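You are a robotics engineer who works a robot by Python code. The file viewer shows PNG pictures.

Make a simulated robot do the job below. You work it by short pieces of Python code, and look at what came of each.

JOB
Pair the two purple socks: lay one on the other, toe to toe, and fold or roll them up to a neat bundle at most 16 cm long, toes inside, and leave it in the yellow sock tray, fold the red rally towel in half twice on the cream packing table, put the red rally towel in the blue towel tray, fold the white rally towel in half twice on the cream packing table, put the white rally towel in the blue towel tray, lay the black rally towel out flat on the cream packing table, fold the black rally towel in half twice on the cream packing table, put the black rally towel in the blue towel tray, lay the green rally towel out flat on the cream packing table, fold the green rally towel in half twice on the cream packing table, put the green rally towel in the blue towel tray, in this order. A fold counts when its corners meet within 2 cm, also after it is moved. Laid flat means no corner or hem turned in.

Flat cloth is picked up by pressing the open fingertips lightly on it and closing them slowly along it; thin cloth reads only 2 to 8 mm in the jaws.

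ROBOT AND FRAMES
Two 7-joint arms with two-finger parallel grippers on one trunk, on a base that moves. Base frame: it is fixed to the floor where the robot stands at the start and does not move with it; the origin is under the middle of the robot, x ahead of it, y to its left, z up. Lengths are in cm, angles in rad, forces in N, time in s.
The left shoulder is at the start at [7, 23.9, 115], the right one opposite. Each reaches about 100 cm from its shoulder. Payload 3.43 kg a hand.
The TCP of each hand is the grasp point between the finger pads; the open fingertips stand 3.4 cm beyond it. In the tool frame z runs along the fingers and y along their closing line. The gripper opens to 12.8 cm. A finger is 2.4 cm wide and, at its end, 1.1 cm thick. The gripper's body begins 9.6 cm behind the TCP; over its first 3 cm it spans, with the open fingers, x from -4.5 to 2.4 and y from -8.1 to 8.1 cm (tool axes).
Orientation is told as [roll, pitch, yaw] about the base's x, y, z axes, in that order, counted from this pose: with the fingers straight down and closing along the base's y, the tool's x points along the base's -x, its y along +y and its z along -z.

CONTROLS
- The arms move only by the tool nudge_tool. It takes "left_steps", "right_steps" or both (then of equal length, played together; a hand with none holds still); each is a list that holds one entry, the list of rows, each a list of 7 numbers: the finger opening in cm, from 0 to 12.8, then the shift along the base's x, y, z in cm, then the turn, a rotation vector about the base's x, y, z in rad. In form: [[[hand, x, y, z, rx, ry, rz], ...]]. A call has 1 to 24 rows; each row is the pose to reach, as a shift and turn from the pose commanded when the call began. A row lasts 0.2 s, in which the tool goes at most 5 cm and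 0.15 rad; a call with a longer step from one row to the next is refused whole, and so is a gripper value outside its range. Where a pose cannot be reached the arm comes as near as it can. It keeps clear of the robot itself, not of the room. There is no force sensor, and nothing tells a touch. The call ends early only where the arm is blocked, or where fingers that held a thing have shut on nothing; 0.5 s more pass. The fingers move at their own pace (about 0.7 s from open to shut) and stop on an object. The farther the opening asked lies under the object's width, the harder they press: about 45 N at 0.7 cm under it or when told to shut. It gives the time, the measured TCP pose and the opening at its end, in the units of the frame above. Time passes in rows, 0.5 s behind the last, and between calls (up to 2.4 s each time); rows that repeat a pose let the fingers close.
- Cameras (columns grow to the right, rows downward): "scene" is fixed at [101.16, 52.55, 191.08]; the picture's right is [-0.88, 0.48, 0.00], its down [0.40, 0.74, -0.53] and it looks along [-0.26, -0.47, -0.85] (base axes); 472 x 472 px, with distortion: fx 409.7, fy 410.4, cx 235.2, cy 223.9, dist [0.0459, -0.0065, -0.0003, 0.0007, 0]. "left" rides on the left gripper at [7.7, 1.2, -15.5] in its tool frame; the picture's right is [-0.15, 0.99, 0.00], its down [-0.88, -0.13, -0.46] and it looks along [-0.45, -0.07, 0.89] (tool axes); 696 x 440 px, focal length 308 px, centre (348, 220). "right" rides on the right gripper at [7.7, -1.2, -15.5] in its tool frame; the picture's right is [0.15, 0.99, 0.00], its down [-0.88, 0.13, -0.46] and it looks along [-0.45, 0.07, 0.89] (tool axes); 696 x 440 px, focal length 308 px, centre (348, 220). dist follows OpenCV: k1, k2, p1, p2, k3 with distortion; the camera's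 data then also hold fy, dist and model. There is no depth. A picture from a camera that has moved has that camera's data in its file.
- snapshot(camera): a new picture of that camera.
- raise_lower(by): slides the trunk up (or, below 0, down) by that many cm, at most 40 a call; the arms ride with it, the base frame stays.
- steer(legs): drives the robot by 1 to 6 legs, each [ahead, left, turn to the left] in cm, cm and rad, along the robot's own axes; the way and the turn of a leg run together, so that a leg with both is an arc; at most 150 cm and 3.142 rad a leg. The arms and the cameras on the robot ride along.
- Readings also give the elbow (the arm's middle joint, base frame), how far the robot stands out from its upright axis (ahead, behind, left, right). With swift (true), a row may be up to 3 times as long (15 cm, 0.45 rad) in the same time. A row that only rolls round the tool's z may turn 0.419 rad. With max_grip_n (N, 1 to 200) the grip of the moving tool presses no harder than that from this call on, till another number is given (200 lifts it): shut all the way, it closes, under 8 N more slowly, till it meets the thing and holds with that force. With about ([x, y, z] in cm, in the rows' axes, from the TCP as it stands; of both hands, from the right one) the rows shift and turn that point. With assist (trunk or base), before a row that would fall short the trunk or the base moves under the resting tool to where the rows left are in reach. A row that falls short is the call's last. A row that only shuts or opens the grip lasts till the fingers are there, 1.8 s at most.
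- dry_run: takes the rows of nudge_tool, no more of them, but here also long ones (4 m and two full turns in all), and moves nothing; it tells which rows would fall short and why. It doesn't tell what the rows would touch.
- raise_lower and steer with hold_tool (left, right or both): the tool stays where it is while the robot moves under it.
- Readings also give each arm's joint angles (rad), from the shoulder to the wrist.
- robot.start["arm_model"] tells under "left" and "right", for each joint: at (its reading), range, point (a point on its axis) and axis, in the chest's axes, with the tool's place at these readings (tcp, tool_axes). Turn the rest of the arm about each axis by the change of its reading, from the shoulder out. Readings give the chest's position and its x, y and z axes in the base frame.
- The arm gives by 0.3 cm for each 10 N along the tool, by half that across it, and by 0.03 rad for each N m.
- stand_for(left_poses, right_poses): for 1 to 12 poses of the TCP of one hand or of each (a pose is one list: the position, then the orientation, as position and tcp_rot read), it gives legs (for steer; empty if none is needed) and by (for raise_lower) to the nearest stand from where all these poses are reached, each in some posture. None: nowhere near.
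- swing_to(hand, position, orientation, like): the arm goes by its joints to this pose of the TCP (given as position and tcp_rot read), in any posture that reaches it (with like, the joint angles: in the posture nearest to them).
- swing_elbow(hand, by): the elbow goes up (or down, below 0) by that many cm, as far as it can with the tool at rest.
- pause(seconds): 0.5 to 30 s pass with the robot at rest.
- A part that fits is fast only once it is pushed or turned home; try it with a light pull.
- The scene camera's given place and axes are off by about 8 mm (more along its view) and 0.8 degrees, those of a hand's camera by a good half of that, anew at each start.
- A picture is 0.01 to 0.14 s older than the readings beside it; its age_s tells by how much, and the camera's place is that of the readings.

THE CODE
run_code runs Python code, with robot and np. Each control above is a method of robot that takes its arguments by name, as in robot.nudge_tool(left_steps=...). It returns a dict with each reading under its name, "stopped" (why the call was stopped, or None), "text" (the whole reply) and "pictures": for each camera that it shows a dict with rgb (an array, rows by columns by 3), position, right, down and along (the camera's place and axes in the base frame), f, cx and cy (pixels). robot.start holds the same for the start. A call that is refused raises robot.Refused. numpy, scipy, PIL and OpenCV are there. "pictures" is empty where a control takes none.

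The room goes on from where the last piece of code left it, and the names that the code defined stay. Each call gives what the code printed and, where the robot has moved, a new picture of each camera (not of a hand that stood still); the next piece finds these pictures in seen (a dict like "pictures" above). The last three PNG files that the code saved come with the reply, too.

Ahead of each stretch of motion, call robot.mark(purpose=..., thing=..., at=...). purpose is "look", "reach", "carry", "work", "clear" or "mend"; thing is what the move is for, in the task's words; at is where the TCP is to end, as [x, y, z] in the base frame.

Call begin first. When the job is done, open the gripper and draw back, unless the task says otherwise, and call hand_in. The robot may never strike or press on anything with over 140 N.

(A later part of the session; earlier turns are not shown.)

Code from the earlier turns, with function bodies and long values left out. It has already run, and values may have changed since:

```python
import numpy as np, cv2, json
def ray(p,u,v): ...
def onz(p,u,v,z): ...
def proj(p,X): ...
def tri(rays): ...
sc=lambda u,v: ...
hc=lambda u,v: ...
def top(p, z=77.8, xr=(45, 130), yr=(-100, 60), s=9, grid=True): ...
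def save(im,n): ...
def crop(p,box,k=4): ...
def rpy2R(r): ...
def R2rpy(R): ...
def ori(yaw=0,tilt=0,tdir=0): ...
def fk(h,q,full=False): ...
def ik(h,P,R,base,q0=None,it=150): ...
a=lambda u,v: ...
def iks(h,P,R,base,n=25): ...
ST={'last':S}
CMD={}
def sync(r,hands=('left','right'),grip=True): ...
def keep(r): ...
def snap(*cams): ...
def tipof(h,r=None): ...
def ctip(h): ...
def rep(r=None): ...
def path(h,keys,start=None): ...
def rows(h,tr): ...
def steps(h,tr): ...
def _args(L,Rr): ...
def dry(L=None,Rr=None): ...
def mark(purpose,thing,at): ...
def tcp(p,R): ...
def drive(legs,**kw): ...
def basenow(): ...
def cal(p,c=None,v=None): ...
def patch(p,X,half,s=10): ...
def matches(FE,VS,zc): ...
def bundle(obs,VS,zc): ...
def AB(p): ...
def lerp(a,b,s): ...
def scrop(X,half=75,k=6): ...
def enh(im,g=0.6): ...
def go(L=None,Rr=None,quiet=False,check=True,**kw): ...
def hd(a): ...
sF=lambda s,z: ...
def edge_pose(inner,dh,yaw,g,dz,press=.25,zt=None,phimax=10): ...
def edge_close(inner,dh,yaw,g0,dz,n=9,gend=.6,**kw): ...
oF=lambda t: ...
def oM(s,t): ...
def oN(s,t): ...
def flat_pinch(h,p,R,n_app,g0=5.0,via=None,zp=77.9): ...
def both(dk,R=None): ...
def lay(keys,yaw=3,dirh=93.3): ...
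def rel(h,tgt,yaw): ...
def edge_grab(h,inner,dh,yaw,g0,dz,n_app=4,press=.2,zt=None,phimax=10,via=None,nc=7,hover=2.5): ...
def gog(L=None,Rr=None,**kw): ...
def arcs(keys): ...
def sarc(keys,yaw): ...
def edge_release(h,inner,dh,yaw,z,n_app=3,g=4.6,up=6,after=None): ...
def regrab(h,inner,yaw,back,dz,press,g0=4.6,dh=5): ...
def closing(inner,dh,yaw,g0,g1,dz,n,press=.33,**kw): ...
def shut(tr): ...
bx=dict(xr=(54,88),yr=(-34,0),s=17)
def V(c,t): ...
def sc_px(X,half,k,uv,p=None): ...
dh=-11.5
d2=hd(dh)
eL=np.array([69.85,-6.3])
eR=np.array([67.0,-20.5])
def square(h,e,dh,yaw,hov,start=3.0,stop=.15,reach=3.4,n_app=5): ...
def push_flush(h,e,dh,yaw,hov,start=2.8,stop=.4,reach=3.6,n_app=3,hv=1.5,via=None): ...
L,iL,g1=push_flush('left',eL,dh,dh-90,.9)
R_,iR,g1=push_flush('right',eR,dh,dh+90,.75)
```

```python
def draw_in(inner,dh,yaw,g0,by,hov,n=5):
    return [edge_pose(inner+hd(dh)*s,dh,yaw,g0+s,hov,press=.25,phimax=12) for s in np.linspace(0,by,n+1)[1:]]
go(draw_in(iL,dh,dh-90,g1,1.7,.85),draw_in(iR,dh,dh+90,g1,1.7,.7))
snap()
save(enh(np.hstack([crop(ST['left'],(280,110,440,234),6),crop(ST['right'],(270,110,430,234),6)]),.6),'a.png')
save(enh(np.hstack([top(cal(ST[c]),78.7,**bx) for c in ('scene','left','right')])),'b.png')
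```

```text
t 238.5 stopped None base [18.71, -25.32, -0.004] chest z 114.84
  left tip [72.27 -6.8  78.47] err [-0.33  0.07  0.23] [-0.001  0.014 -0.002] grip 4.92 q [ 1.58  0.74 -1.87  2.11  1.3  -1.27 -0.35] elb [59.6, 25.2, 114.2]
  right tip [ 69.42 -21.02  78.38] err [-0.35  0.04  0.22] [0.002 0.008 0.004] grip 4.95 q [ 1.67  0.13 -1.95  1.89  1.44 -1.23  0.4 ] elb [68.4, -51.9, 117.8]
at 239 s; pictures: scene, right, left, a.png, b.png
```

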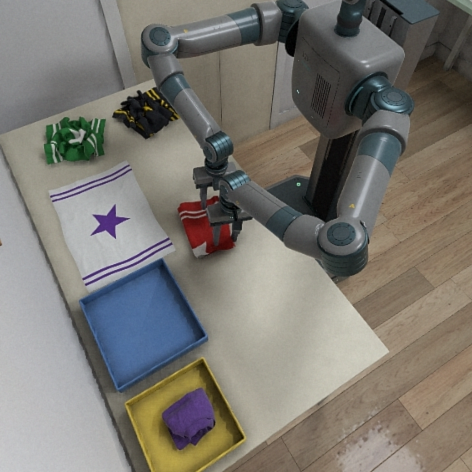

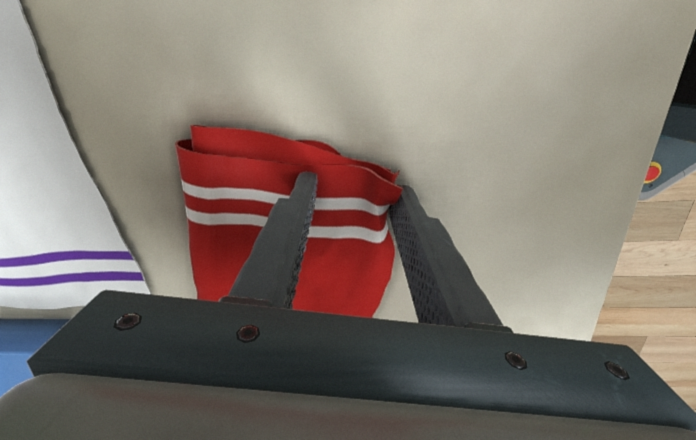

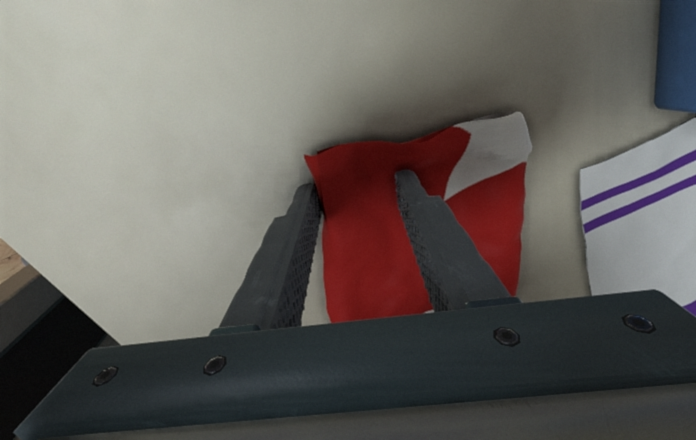

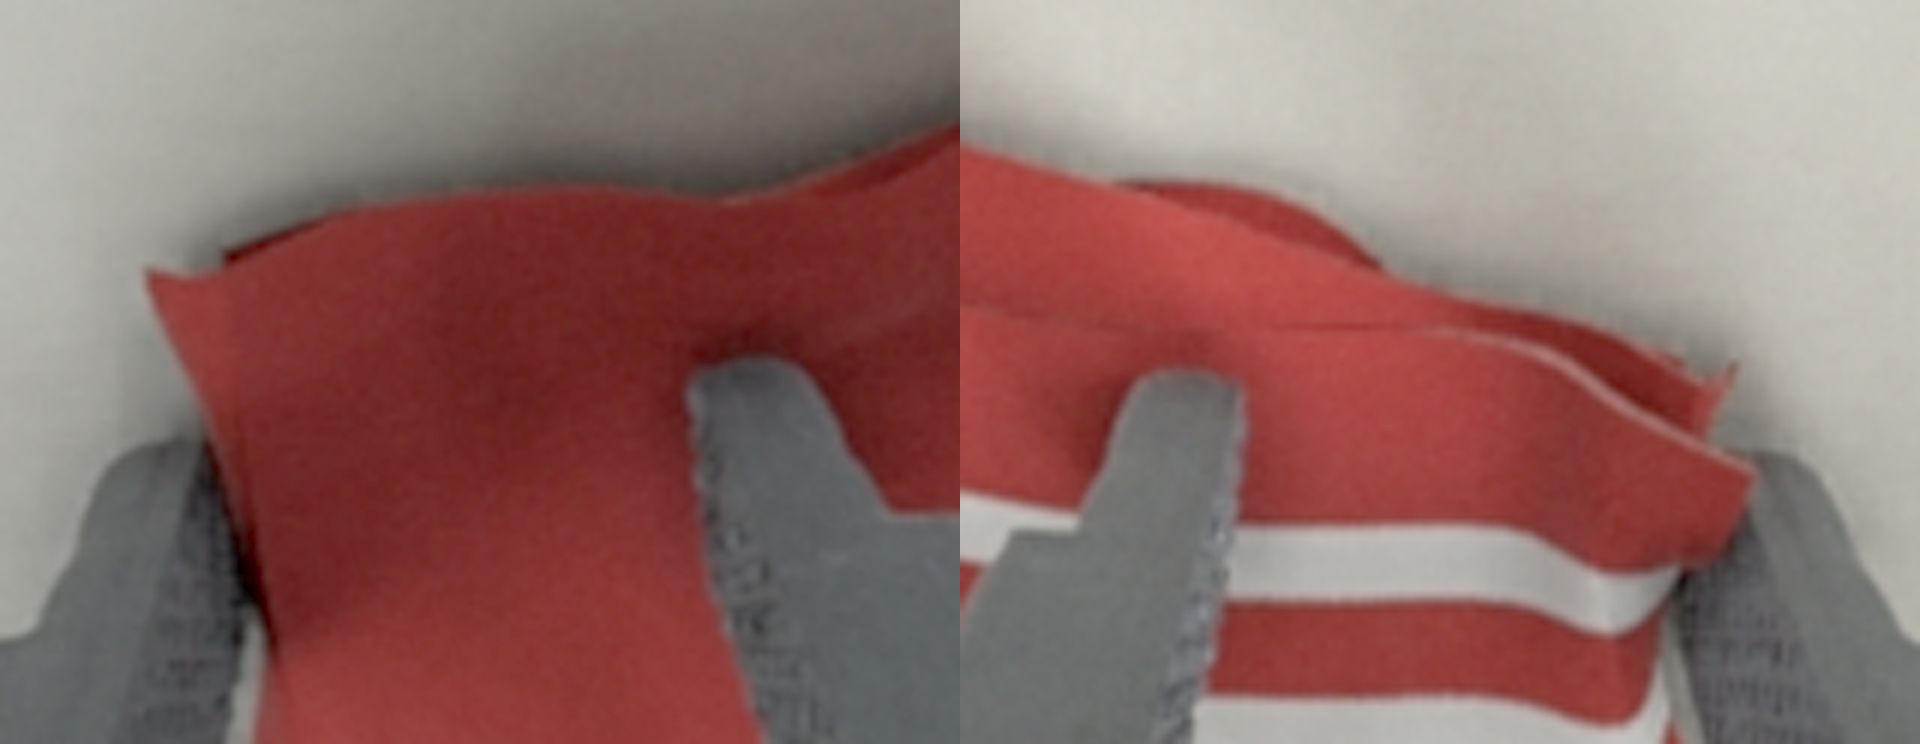

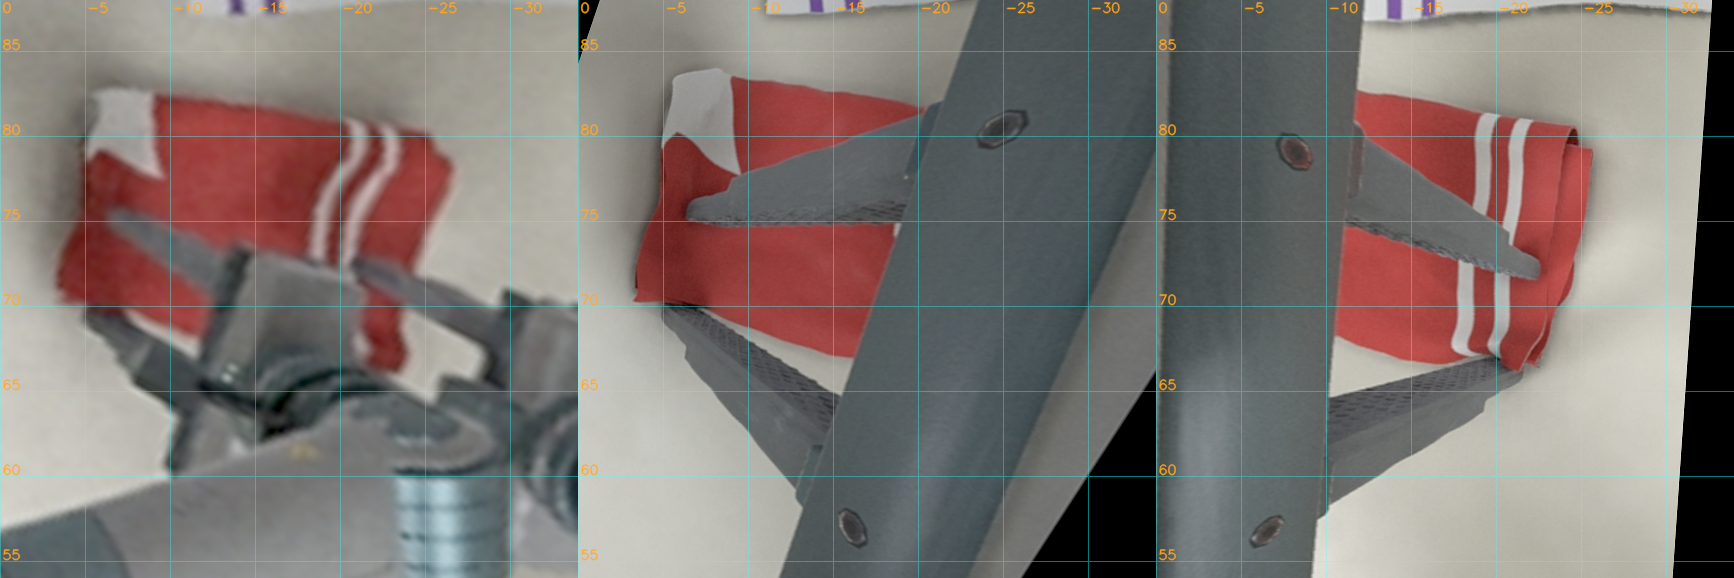

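```python
iL2=iL+d2*1.7;iR2=iR+d2*1.7;g2=g1+1.7
L=draw_in(iL2,dh,dh-90,g2,.7,.75,2);R_=draw_in(iR2,dh,dh+90,g2,.7,.62,2)
iL3=iL2+d2*.7;iR3=iR2+d2*.7;g3=g2+.7
L+=[edge_pose(iL3,dh,dh-90,g3,z,press=.33) for z in (.55,.36)];R_+=[edge_pose(iR3,dh,dh+90,g3,z,press=.33) for z in (.5,.36)]
go(L,R_,quiet=True);snap('left','right')
a0=np.hstack([crop(ST['left'],(280,120,440,224),6),crop(ST['right'],(270,120,430,224),6)])
go(closing(iL3,dh,dh-90,g3,2.4,.36,6),closing(iR3,dh,dh+90,g3,2.4,.36,6),max_grip_n=30);snap('left','right')
a1=np.hstack([crop(ST['left'],(280,120,440,224),6),crop(ST['right'],(270,120,430,224),6)])
save(enh(np.vstack([a0,a1]),.6),'a.png')
```

```text
t 242.5 stopped None base [18.73, -25.32, -0.004] chest z 114.97
  left tip [74.32 -7.23 78.23] err [-0.2   0.03  0.32] [-0.     0.009 -0.003] grip 2.34 q [ 1.57  0.71 -1.85  2.01  1.36 -1.28 -0.42] elb [60.6, 23.9, 114.1]
  right tip [ 71.54 -21.35  78.27] err [-0.17  0.12  0.36] [-0.002 -0.002 -0.   ] grip 2.31 q [ 1.66  0.14 -1.96  1.83  1.46 -1.22  0.34] elb [68.4, -52.2, 117.8]
at 242 s; pictures: scene, right, left, a.png
```

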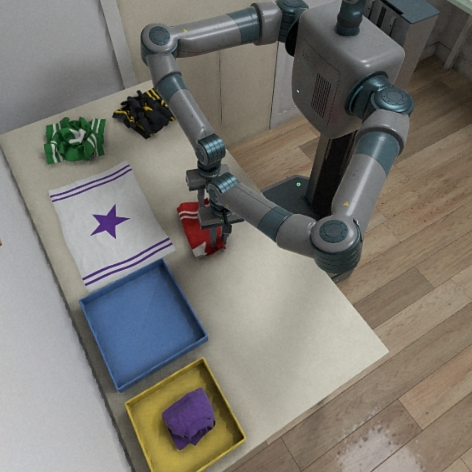

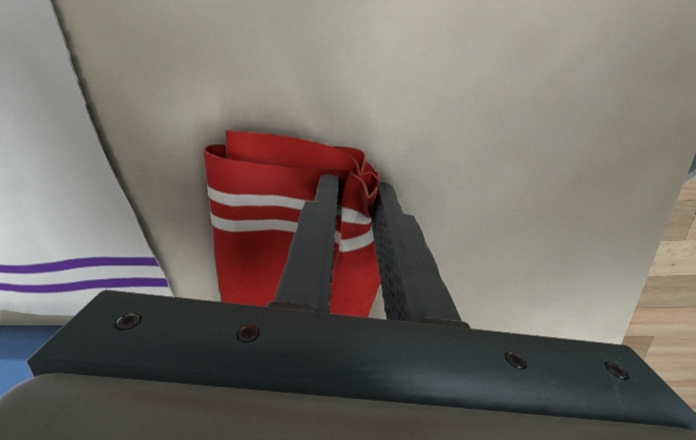

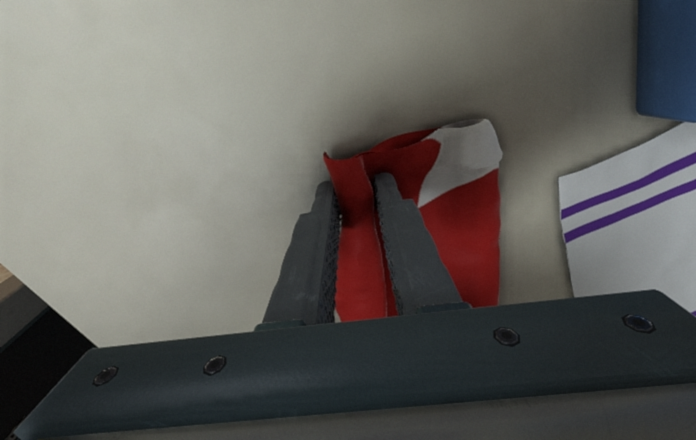

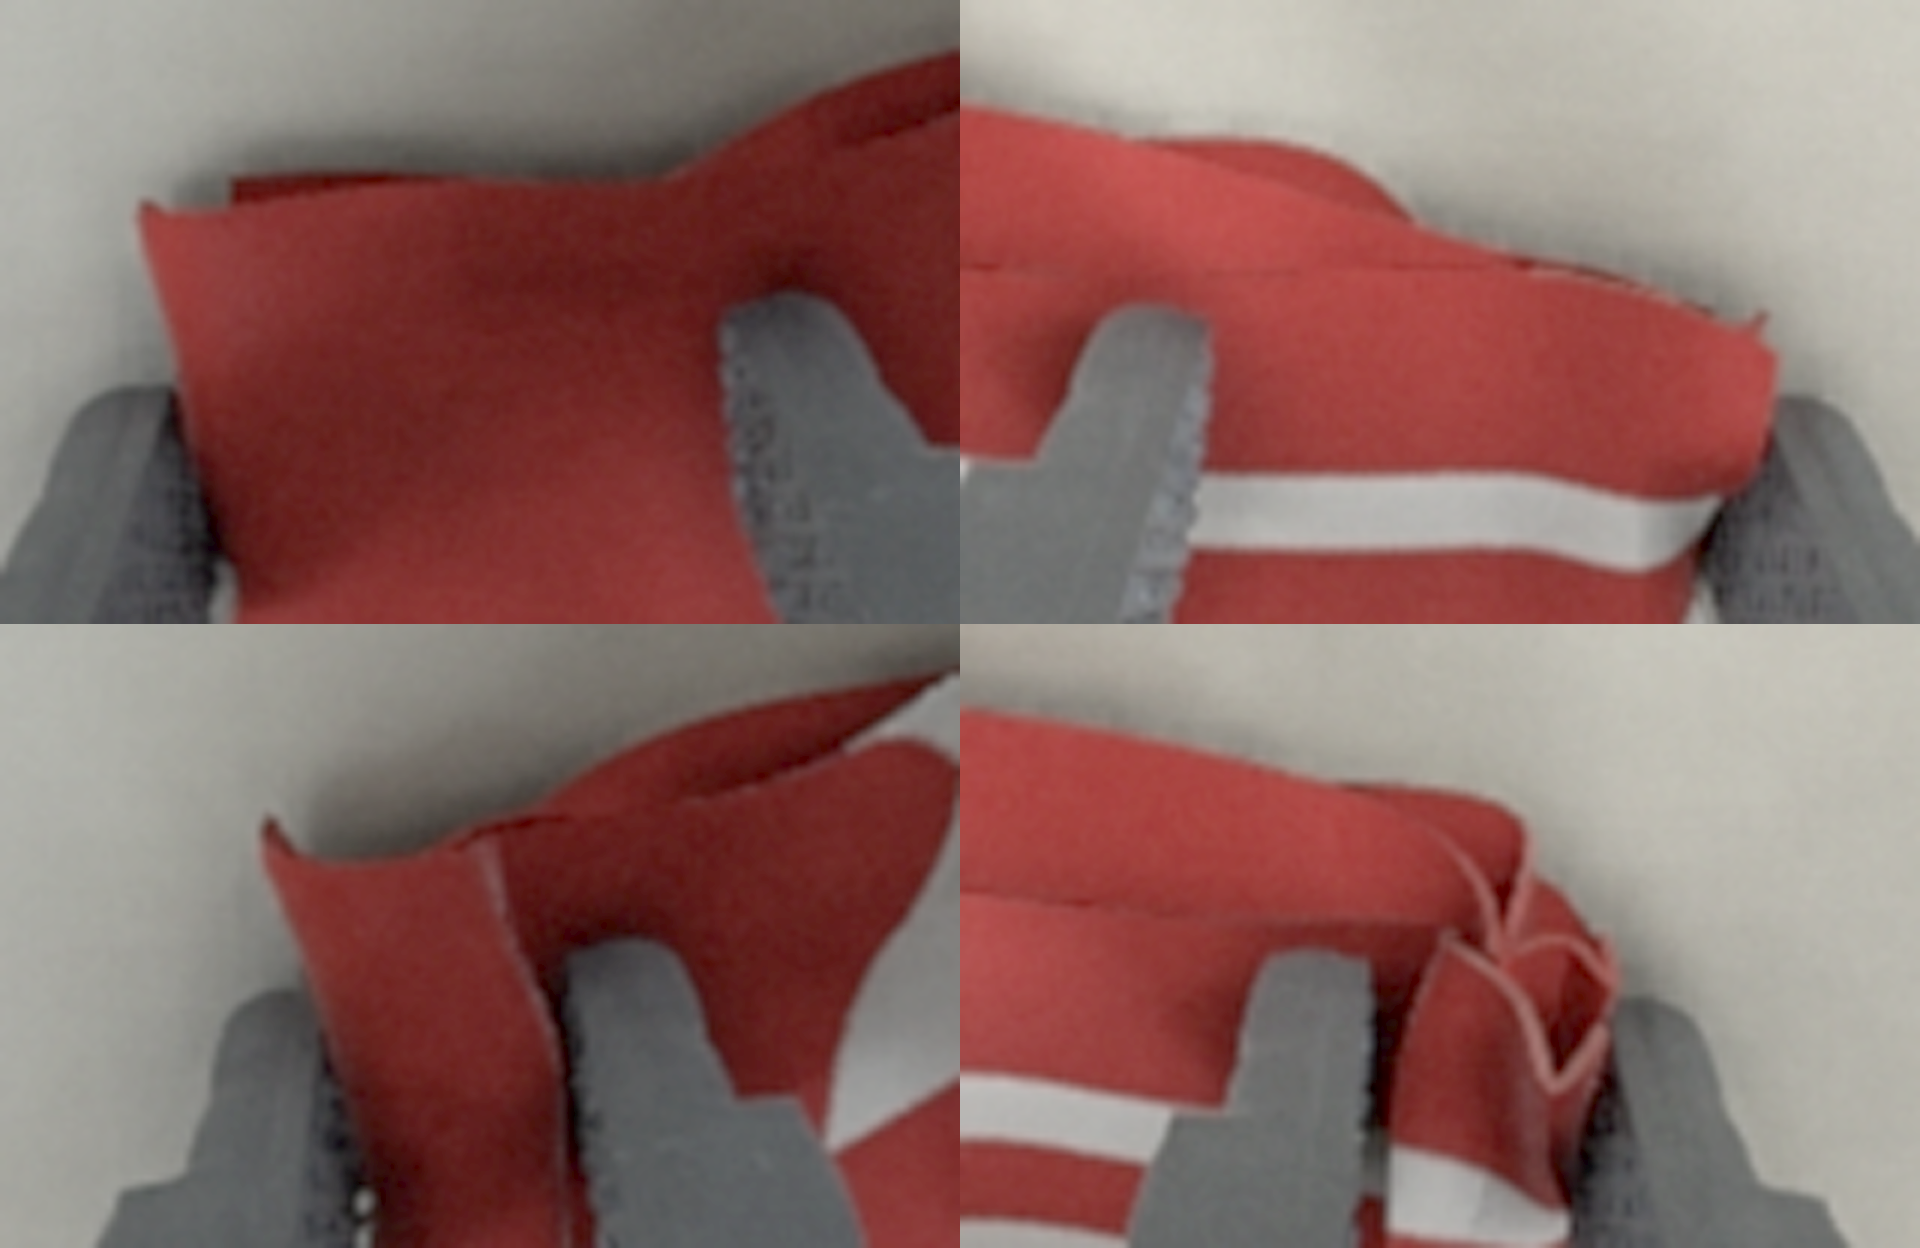

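```python
go(shut(closing(iL3,dh,dh-90,2.4,1.0,.36,3)),shut(closing(iR3,dh,dh+90,2.4,1.0,.36,3)),max_grip_n=14)
snap('left','right')
a0=np.hstack([crop(ST['left'],(280,120,440,224),6),crop(ST['right'],(270,120,430,224),6)])
B0={h:ctip(h) for h in CMD}
def keysB(keys,base,dh):
    return [path(h,[(k[0],(*(base[h][:2]+hd(dh)*k[1]),k[2]),ori(y,k[3] if len(k)>3 else 0,dh),None) for k in keys]) for h,y in (('left',dh-90),('right',dh+90))]
L,R_=keysB([(4,1,83),(4,1.5,89)],B0,dh)
go(L,R_)
snap()
a1=np.hstack([crop(ST['left'],(280,100,440,224),6),crop(ST['right'],(270,100,430,224),6)])
save(enh(np.vstack([a0,a1]),.6),'a.png')
save(enh(scrop((75,-15,85),40,11)),'b.png')
```

```text
t 244.5 stopped None base [18.74, -25.33, -0.004] chest z 114.96
  left tip [75.21 -7.48 78.27] err [-0.04 -0.07  0.33] [-0.005 -0.002 -0.005] grip 0.72 q [ 1.56  0.72 -1.85  2.05  1.26 -1.25 -0.38] elb [60.2, 24.5, 113.8]
  right tip [ 72.42 -21.49  78.38] err [0.01 0.09 0.44] [ 0.003 -0.004  0.002] grip 1.26 q [ 1.68  0.13 -1.97  1.86  1.39 -1.23  0.4 ] elb [68.4, -51.9, 118.3]
t 246.6 stopped None base [18.73, -25.32, -0.004] chest z 114.8
  left tip [76.69 -7.68 88.94] err [-0.02  0.04 -0.06] [-0.005  0.001 -0.   ] grip 0.69 q [ 1.74  0.66 -1.77  1.89  1.67 -1.44 -0.56] elb [61.3, 22.4, 120.3]
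  right tip [ 73.84 -21.91  88.93] err [-0.02 -0.02 -0.07] [ 0.003 -0.001  0.002] grip 0.72 q [ 1.79  0.2  -1.82  1.74  1.75 -1.33  0.12] elb [67.4, -54.6, 123.4]
at 247 s; pictures: scene, right, left, a.png, b.png
```

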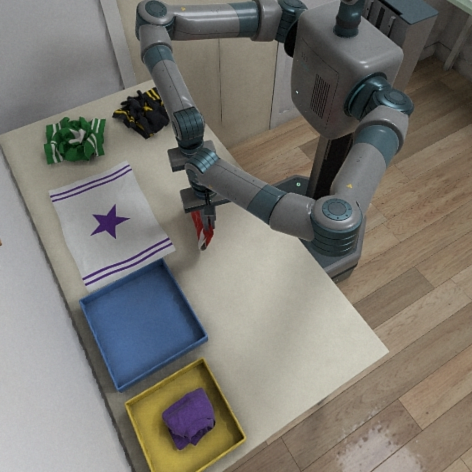

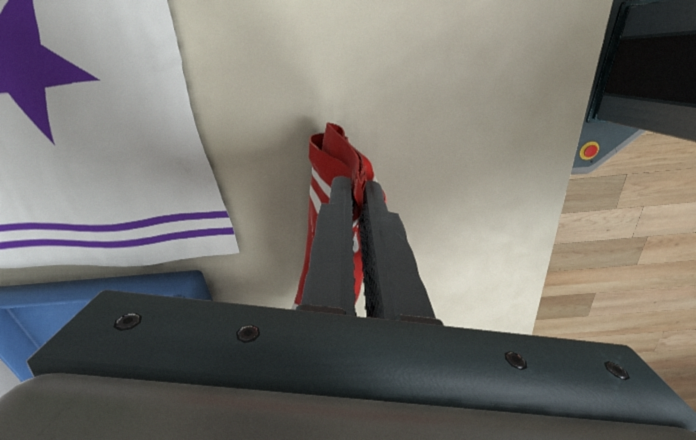

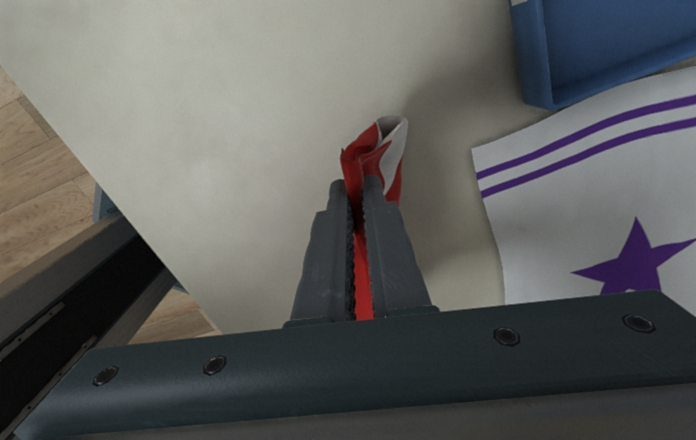

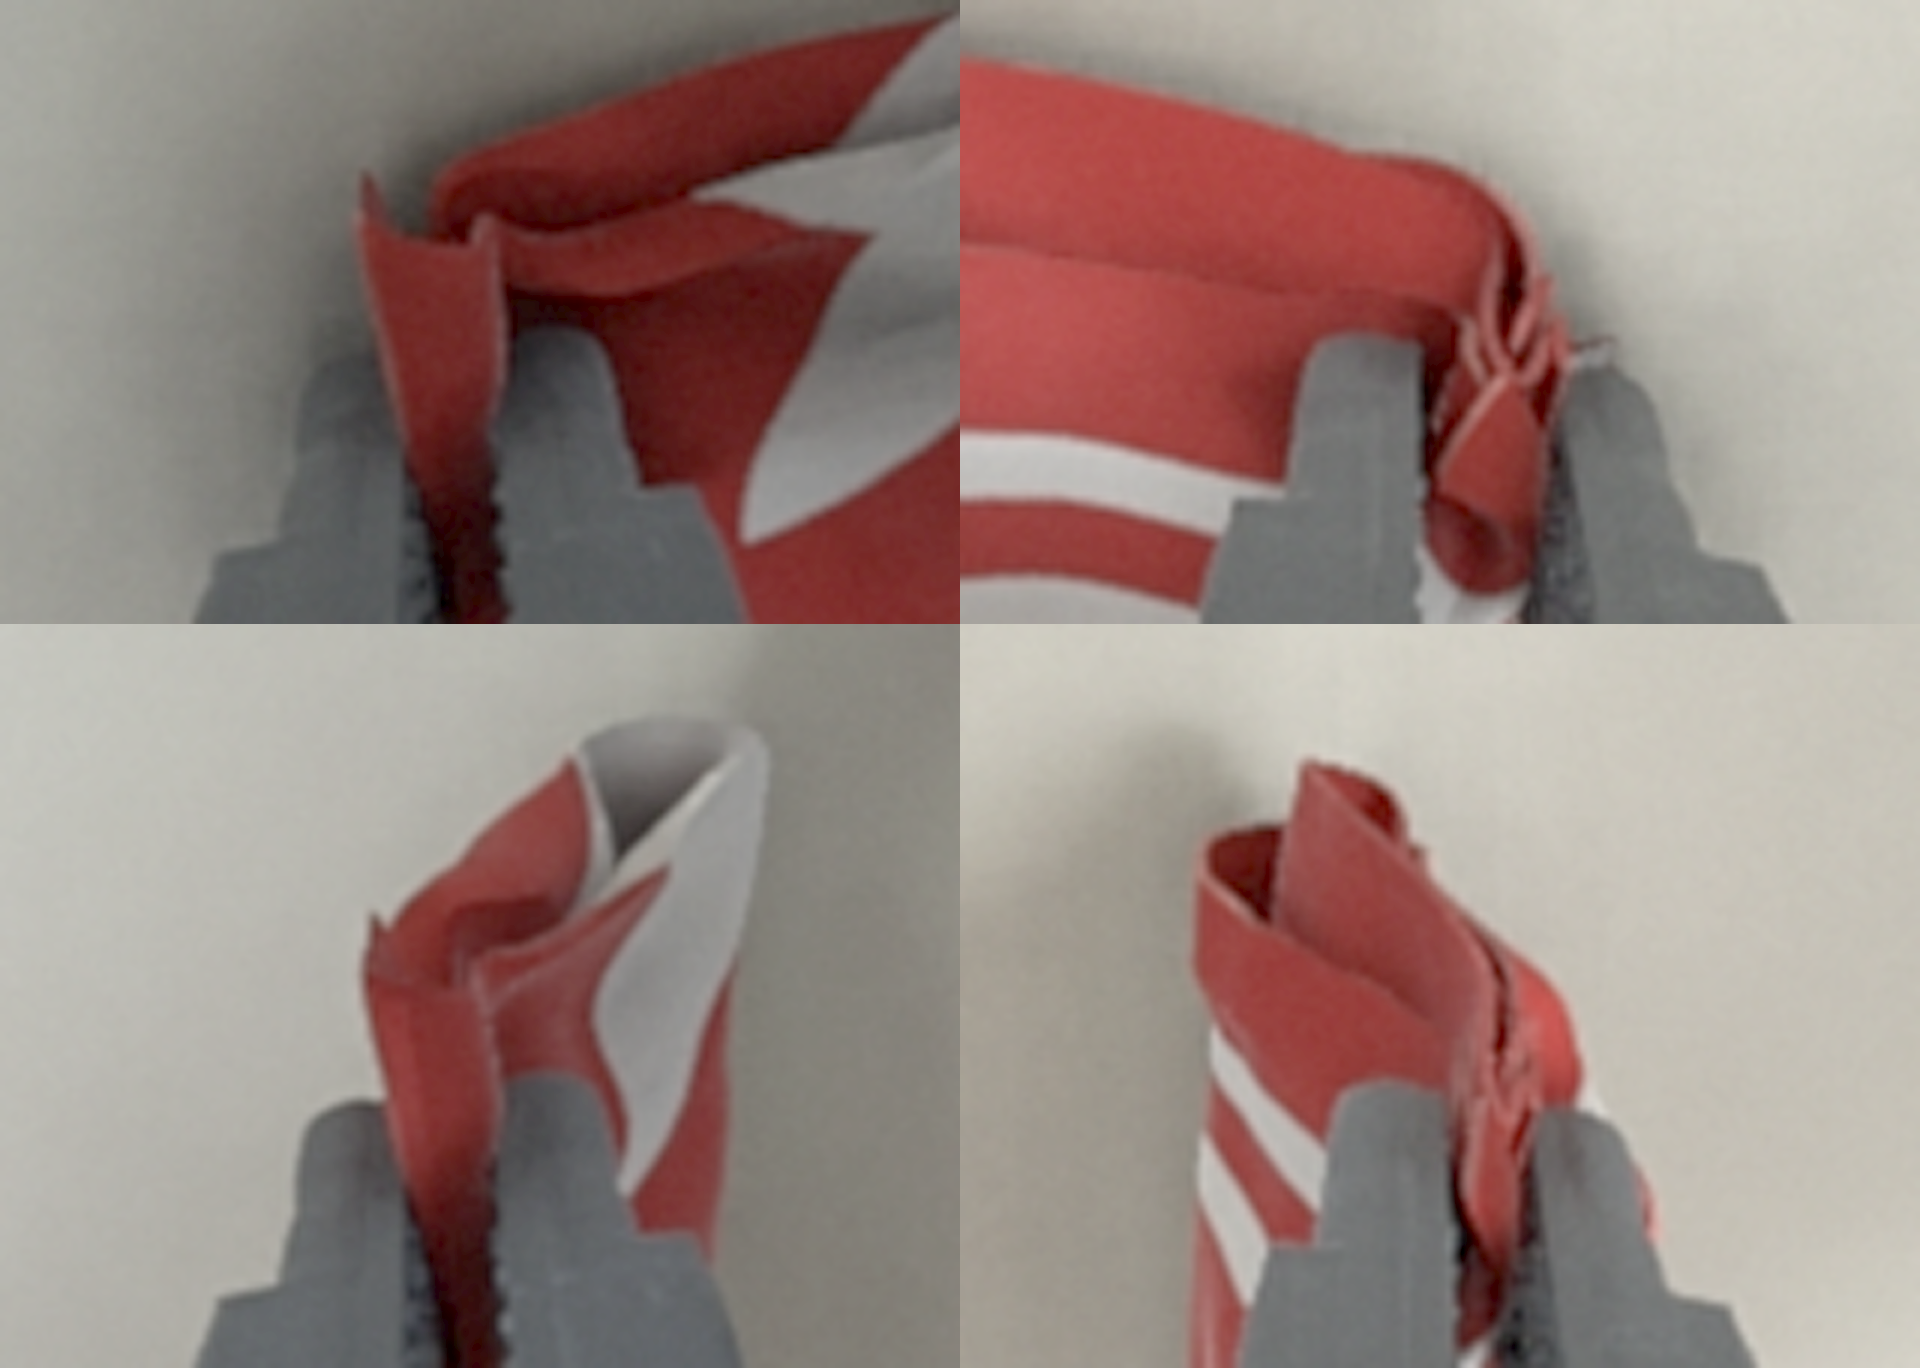

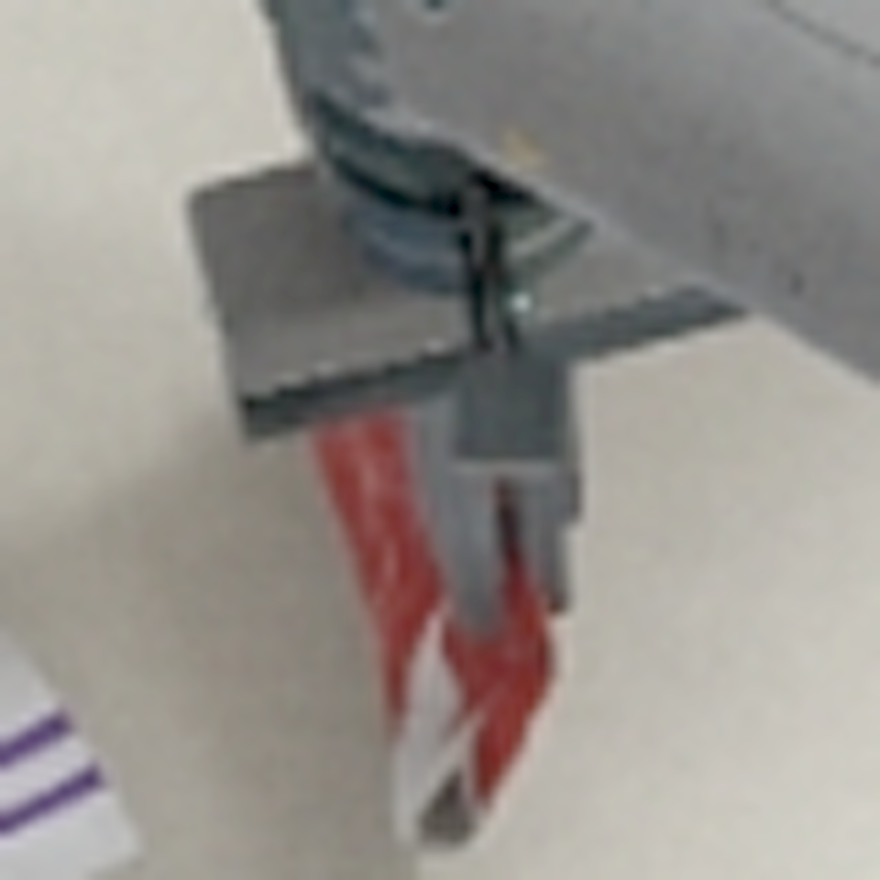

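```python
def pair(c,dh,half): n=hd(dh+90);return {'left':np.array(c)+n*half,'right':np.array(c)-n*half}
half=np.linalg.norm(ctip('left')[:2]-ctip('right')[:2])/2;print(half)
def pkeys(keys,half):
    """keys: (n, centre xy, z, heading of the cloth from the held edge[, lean])"""
    return [path(h,[(k[0],(*pair(k[1],k[3],half)[h],k[2]),ori(k[3]+s,k[4] if len(k)>4 else 0,k[3]),None) for k in keys]) for h,s in (('left',-90),('right',90))]
L,R_=pkeys([(5,(76,-14.5),88,2),(3,(73.5,-14.6),85.3,2),(4,(69.5,-14.7),81.4,2)],half)
mark('work','red rally towel: lay it folded on the table',tcp(R_[-1][0],R_[-1][1]))
go(L,R_,quiet=True);snap('left','right')
a0=np.hstack([crop(ST['left'],(290,100,482,224),5),crop(ST['right'],(230,100,422,224),5)])
L=edge_release('left',ctip('left')[:2]+hd(2)*.15,2,-88,81.4,n_app=1,g=6.5,up=5);R_=edge_release('right',ctip('right')[:2]+hd(2)*.15,2,92,81.4,n_app=1,g=6.5,up=5)
go(L,R_);snap()
a1=np.hstack([crop(ST['left'],(290,80,482,224),5),crop(ST['right'],(230,80,422,224),5)])
save(enh(np.vstack([a0,a1]),.6),'a.png')
save(enh(np.hstack([top(cal(ST[c]),78.9,**bx) for c in ('scene','left','right')])),'b.png')
```

```text
7.241589949727894
t 252.5 stopped None base [18.73, -25.32, -0.004] chest z 114.82
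  left tip [66.11 -7.49 86.33] err [-0.02  0.1  -0.07] [-0.005  0.005 -0.002] grip 6.51 q [ 1.73  0.74 -1.82  2.23  1.59 -1.39 -0.06] elb [59.4, 25.2, 119.5]
  right tip [ 66.65 -22.03  86.33] err [-0.    0.01 -0.07] [0.002 0.    0.   ] grip 6.51 q [ 1.77  0.2  -1.83  1.96  1.67 -1.3   0.11] elb [67.6, -54.8, 122.3]
at 252 s; pictures: scene, right, left, a.png, b.png
```

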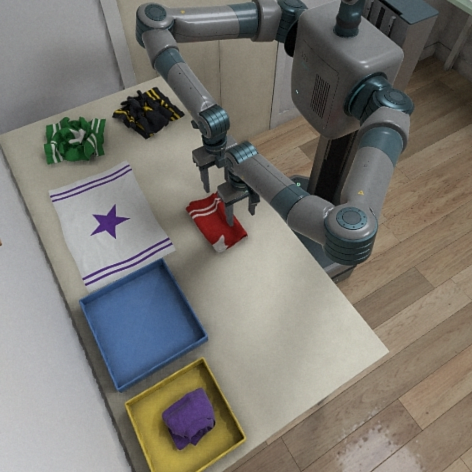

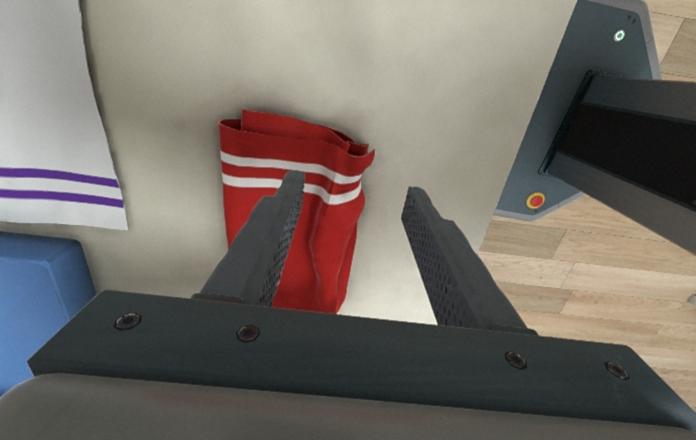

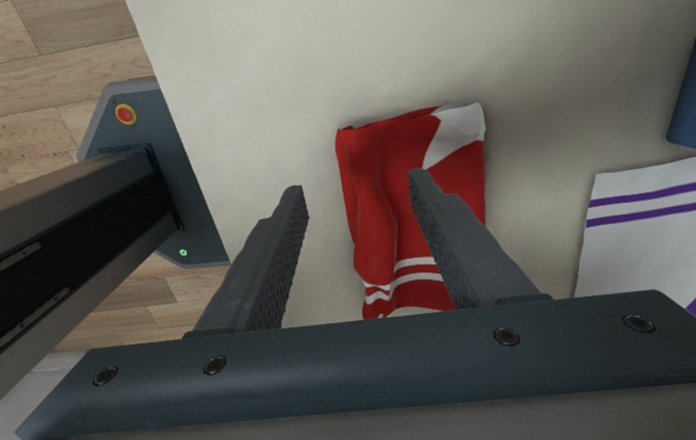

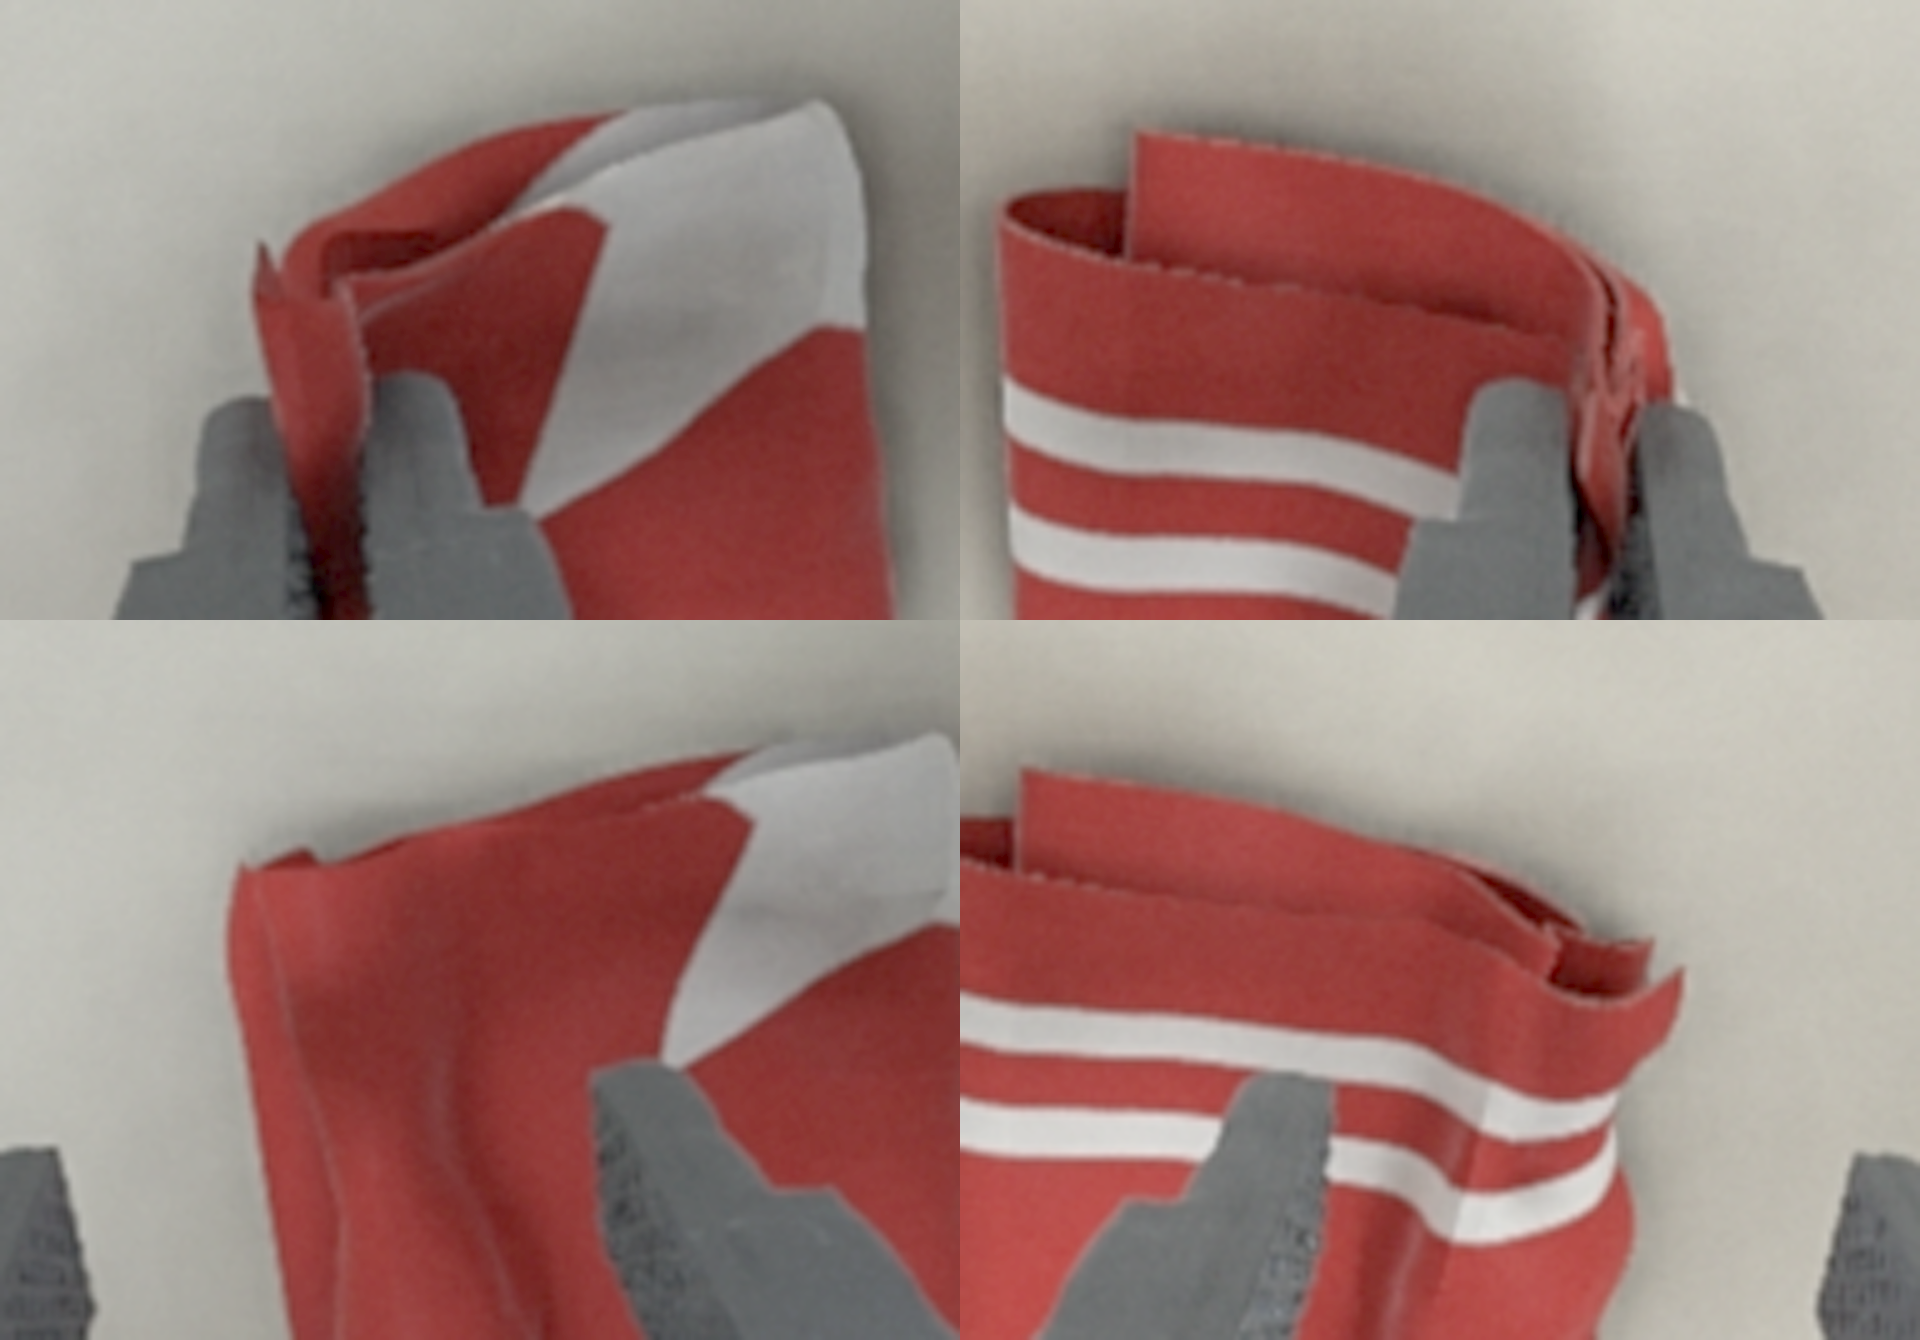

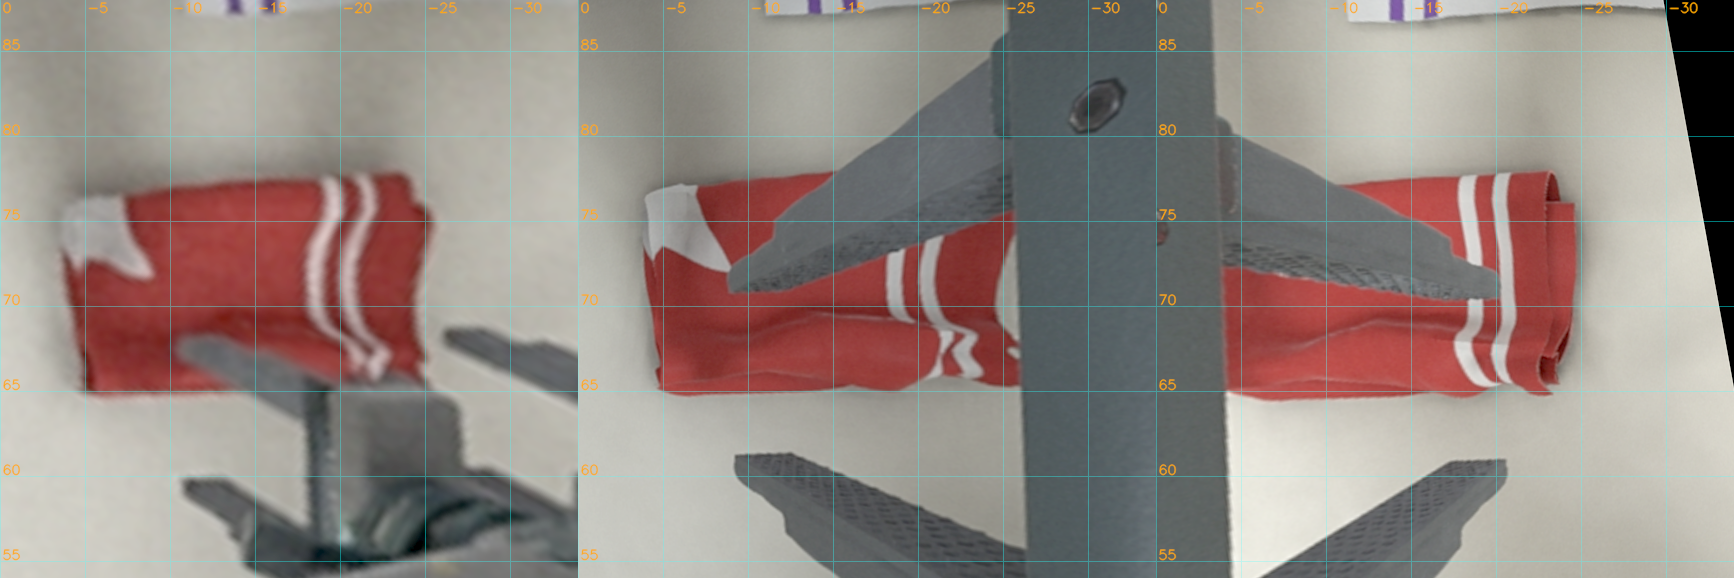

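```python
save(enh(np.hstack([crop(ST['right'],(325,125,390,190),14),crop(ST['left'],(350,270,415,335),14)]),.55),'a.png')
```

```text
at 252 s; pictures: a.png
```

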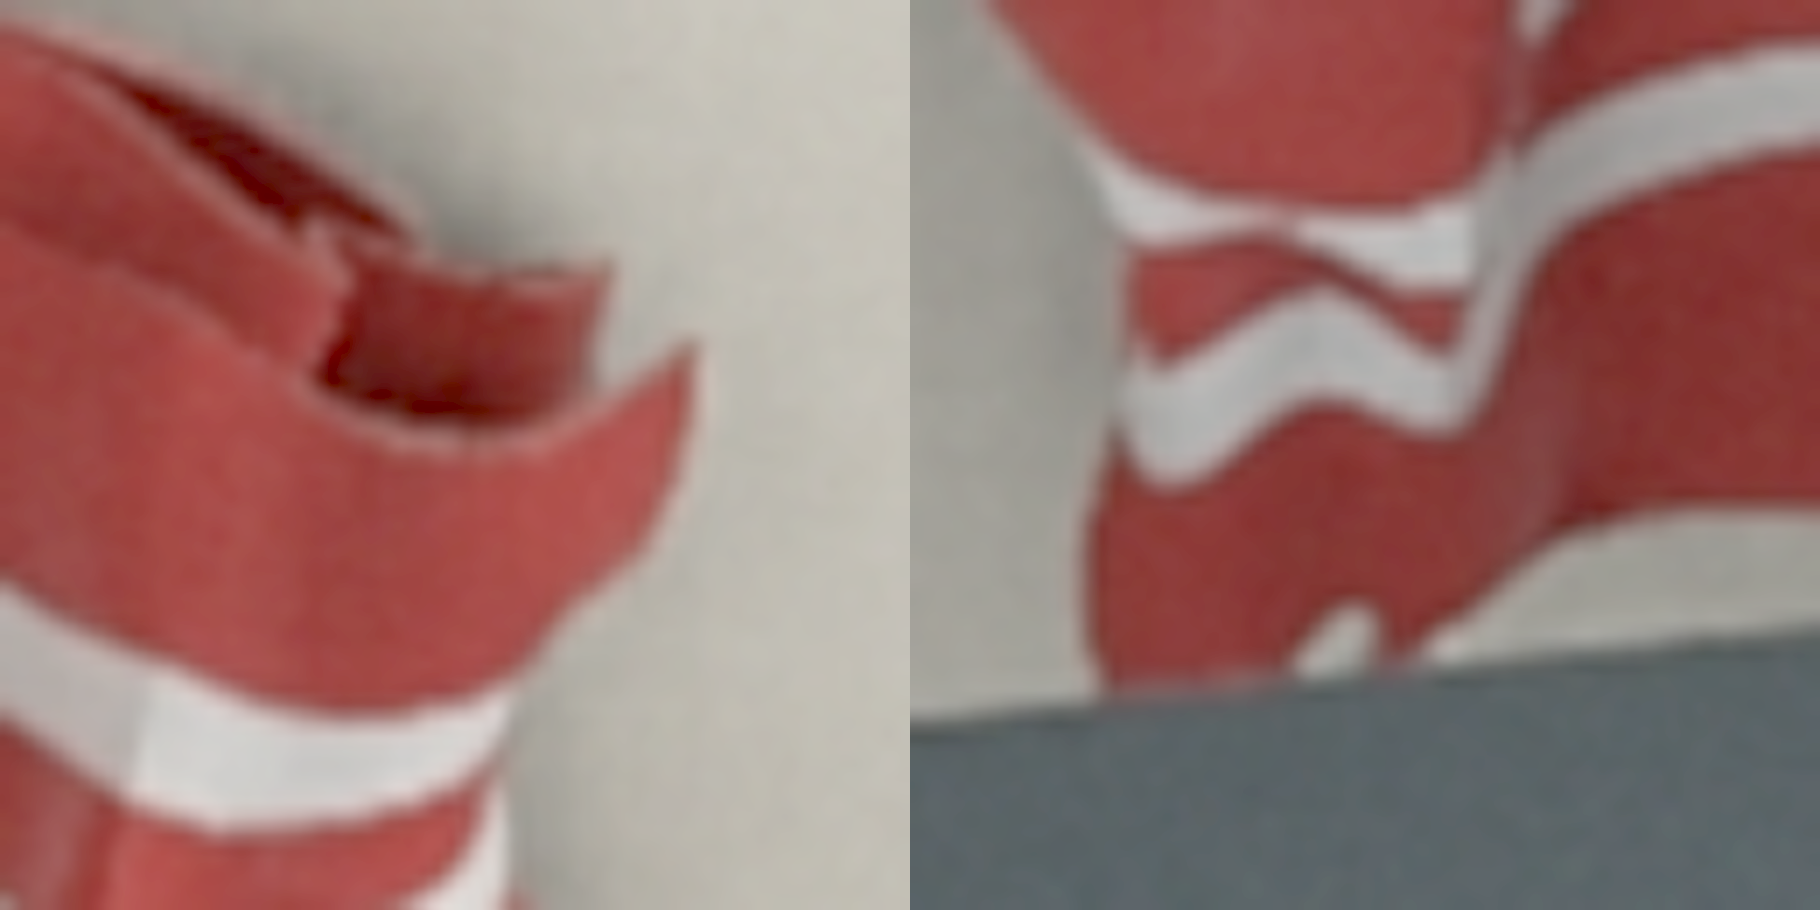

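```python
iL=np.array([73.0,-7.4]);iR=np.array([73.9,-20.7]);dhF=183.5
def fold_grab(h,inner,dh,yaw,g0=6.0,dz=.45,n_app=5,gend=1.3,via=None,press=.22,hv=3.5,zt=None):
    kw=dict(press=press,zt=zt)
    p0,R0_,_=edge_pose(inner,dh,yaw,g0,dz,**kw)
    tr=path(h,(via or [])+[(n_app,p0+[0,0,hv],R0_,g0),(4,p0,None,None)])
    tr+=[edge_pose(inner,dh,yaw,g,dz,**kw) for g in np.linspace(g0,gend,9)[1:]]
    return tr
L=fold_grab('left',iL,dhF,-86.5);R_=fold_grab('right',iR,dhF,93.5)
mark('mend','red rally towel, by its fold',tcp((*iR,78.3),ori(93.5)))
go(L,R_,max_grip_n=25)
snap()
save(enh(np.hstack([crop(ST['left'],(220,90,412,254),5),crop(ST['right'],(300,90,492,254),5)]),.6),'a.png')
```

```text
t 256.4 stopped None base [18.73, -25.33, -0.004] chest z 114.82
  left tip [73.83 -7.36 78.3 ] err [0.15 0.01 0.22] [-0.003 -0.009 -0.001] grip 1.2 q [ 1.57  0.64 -1.84  1.8   1.67 -1.36 -0.38] elb [62.2, 21.6, 114.1]
  right tip [ 74.75 -20.67  78.3 ] err [ 0.17 -0.02  0.22] [ 0.    -0.008 -0.002] grip 1.32 q [ 1.58  0.12 -1.85  1.48  1.76 -1.35 -0.32] elb [68.6, -51.5, 114.2]
at 256 s; pictures: scene, right, left, a.png
```

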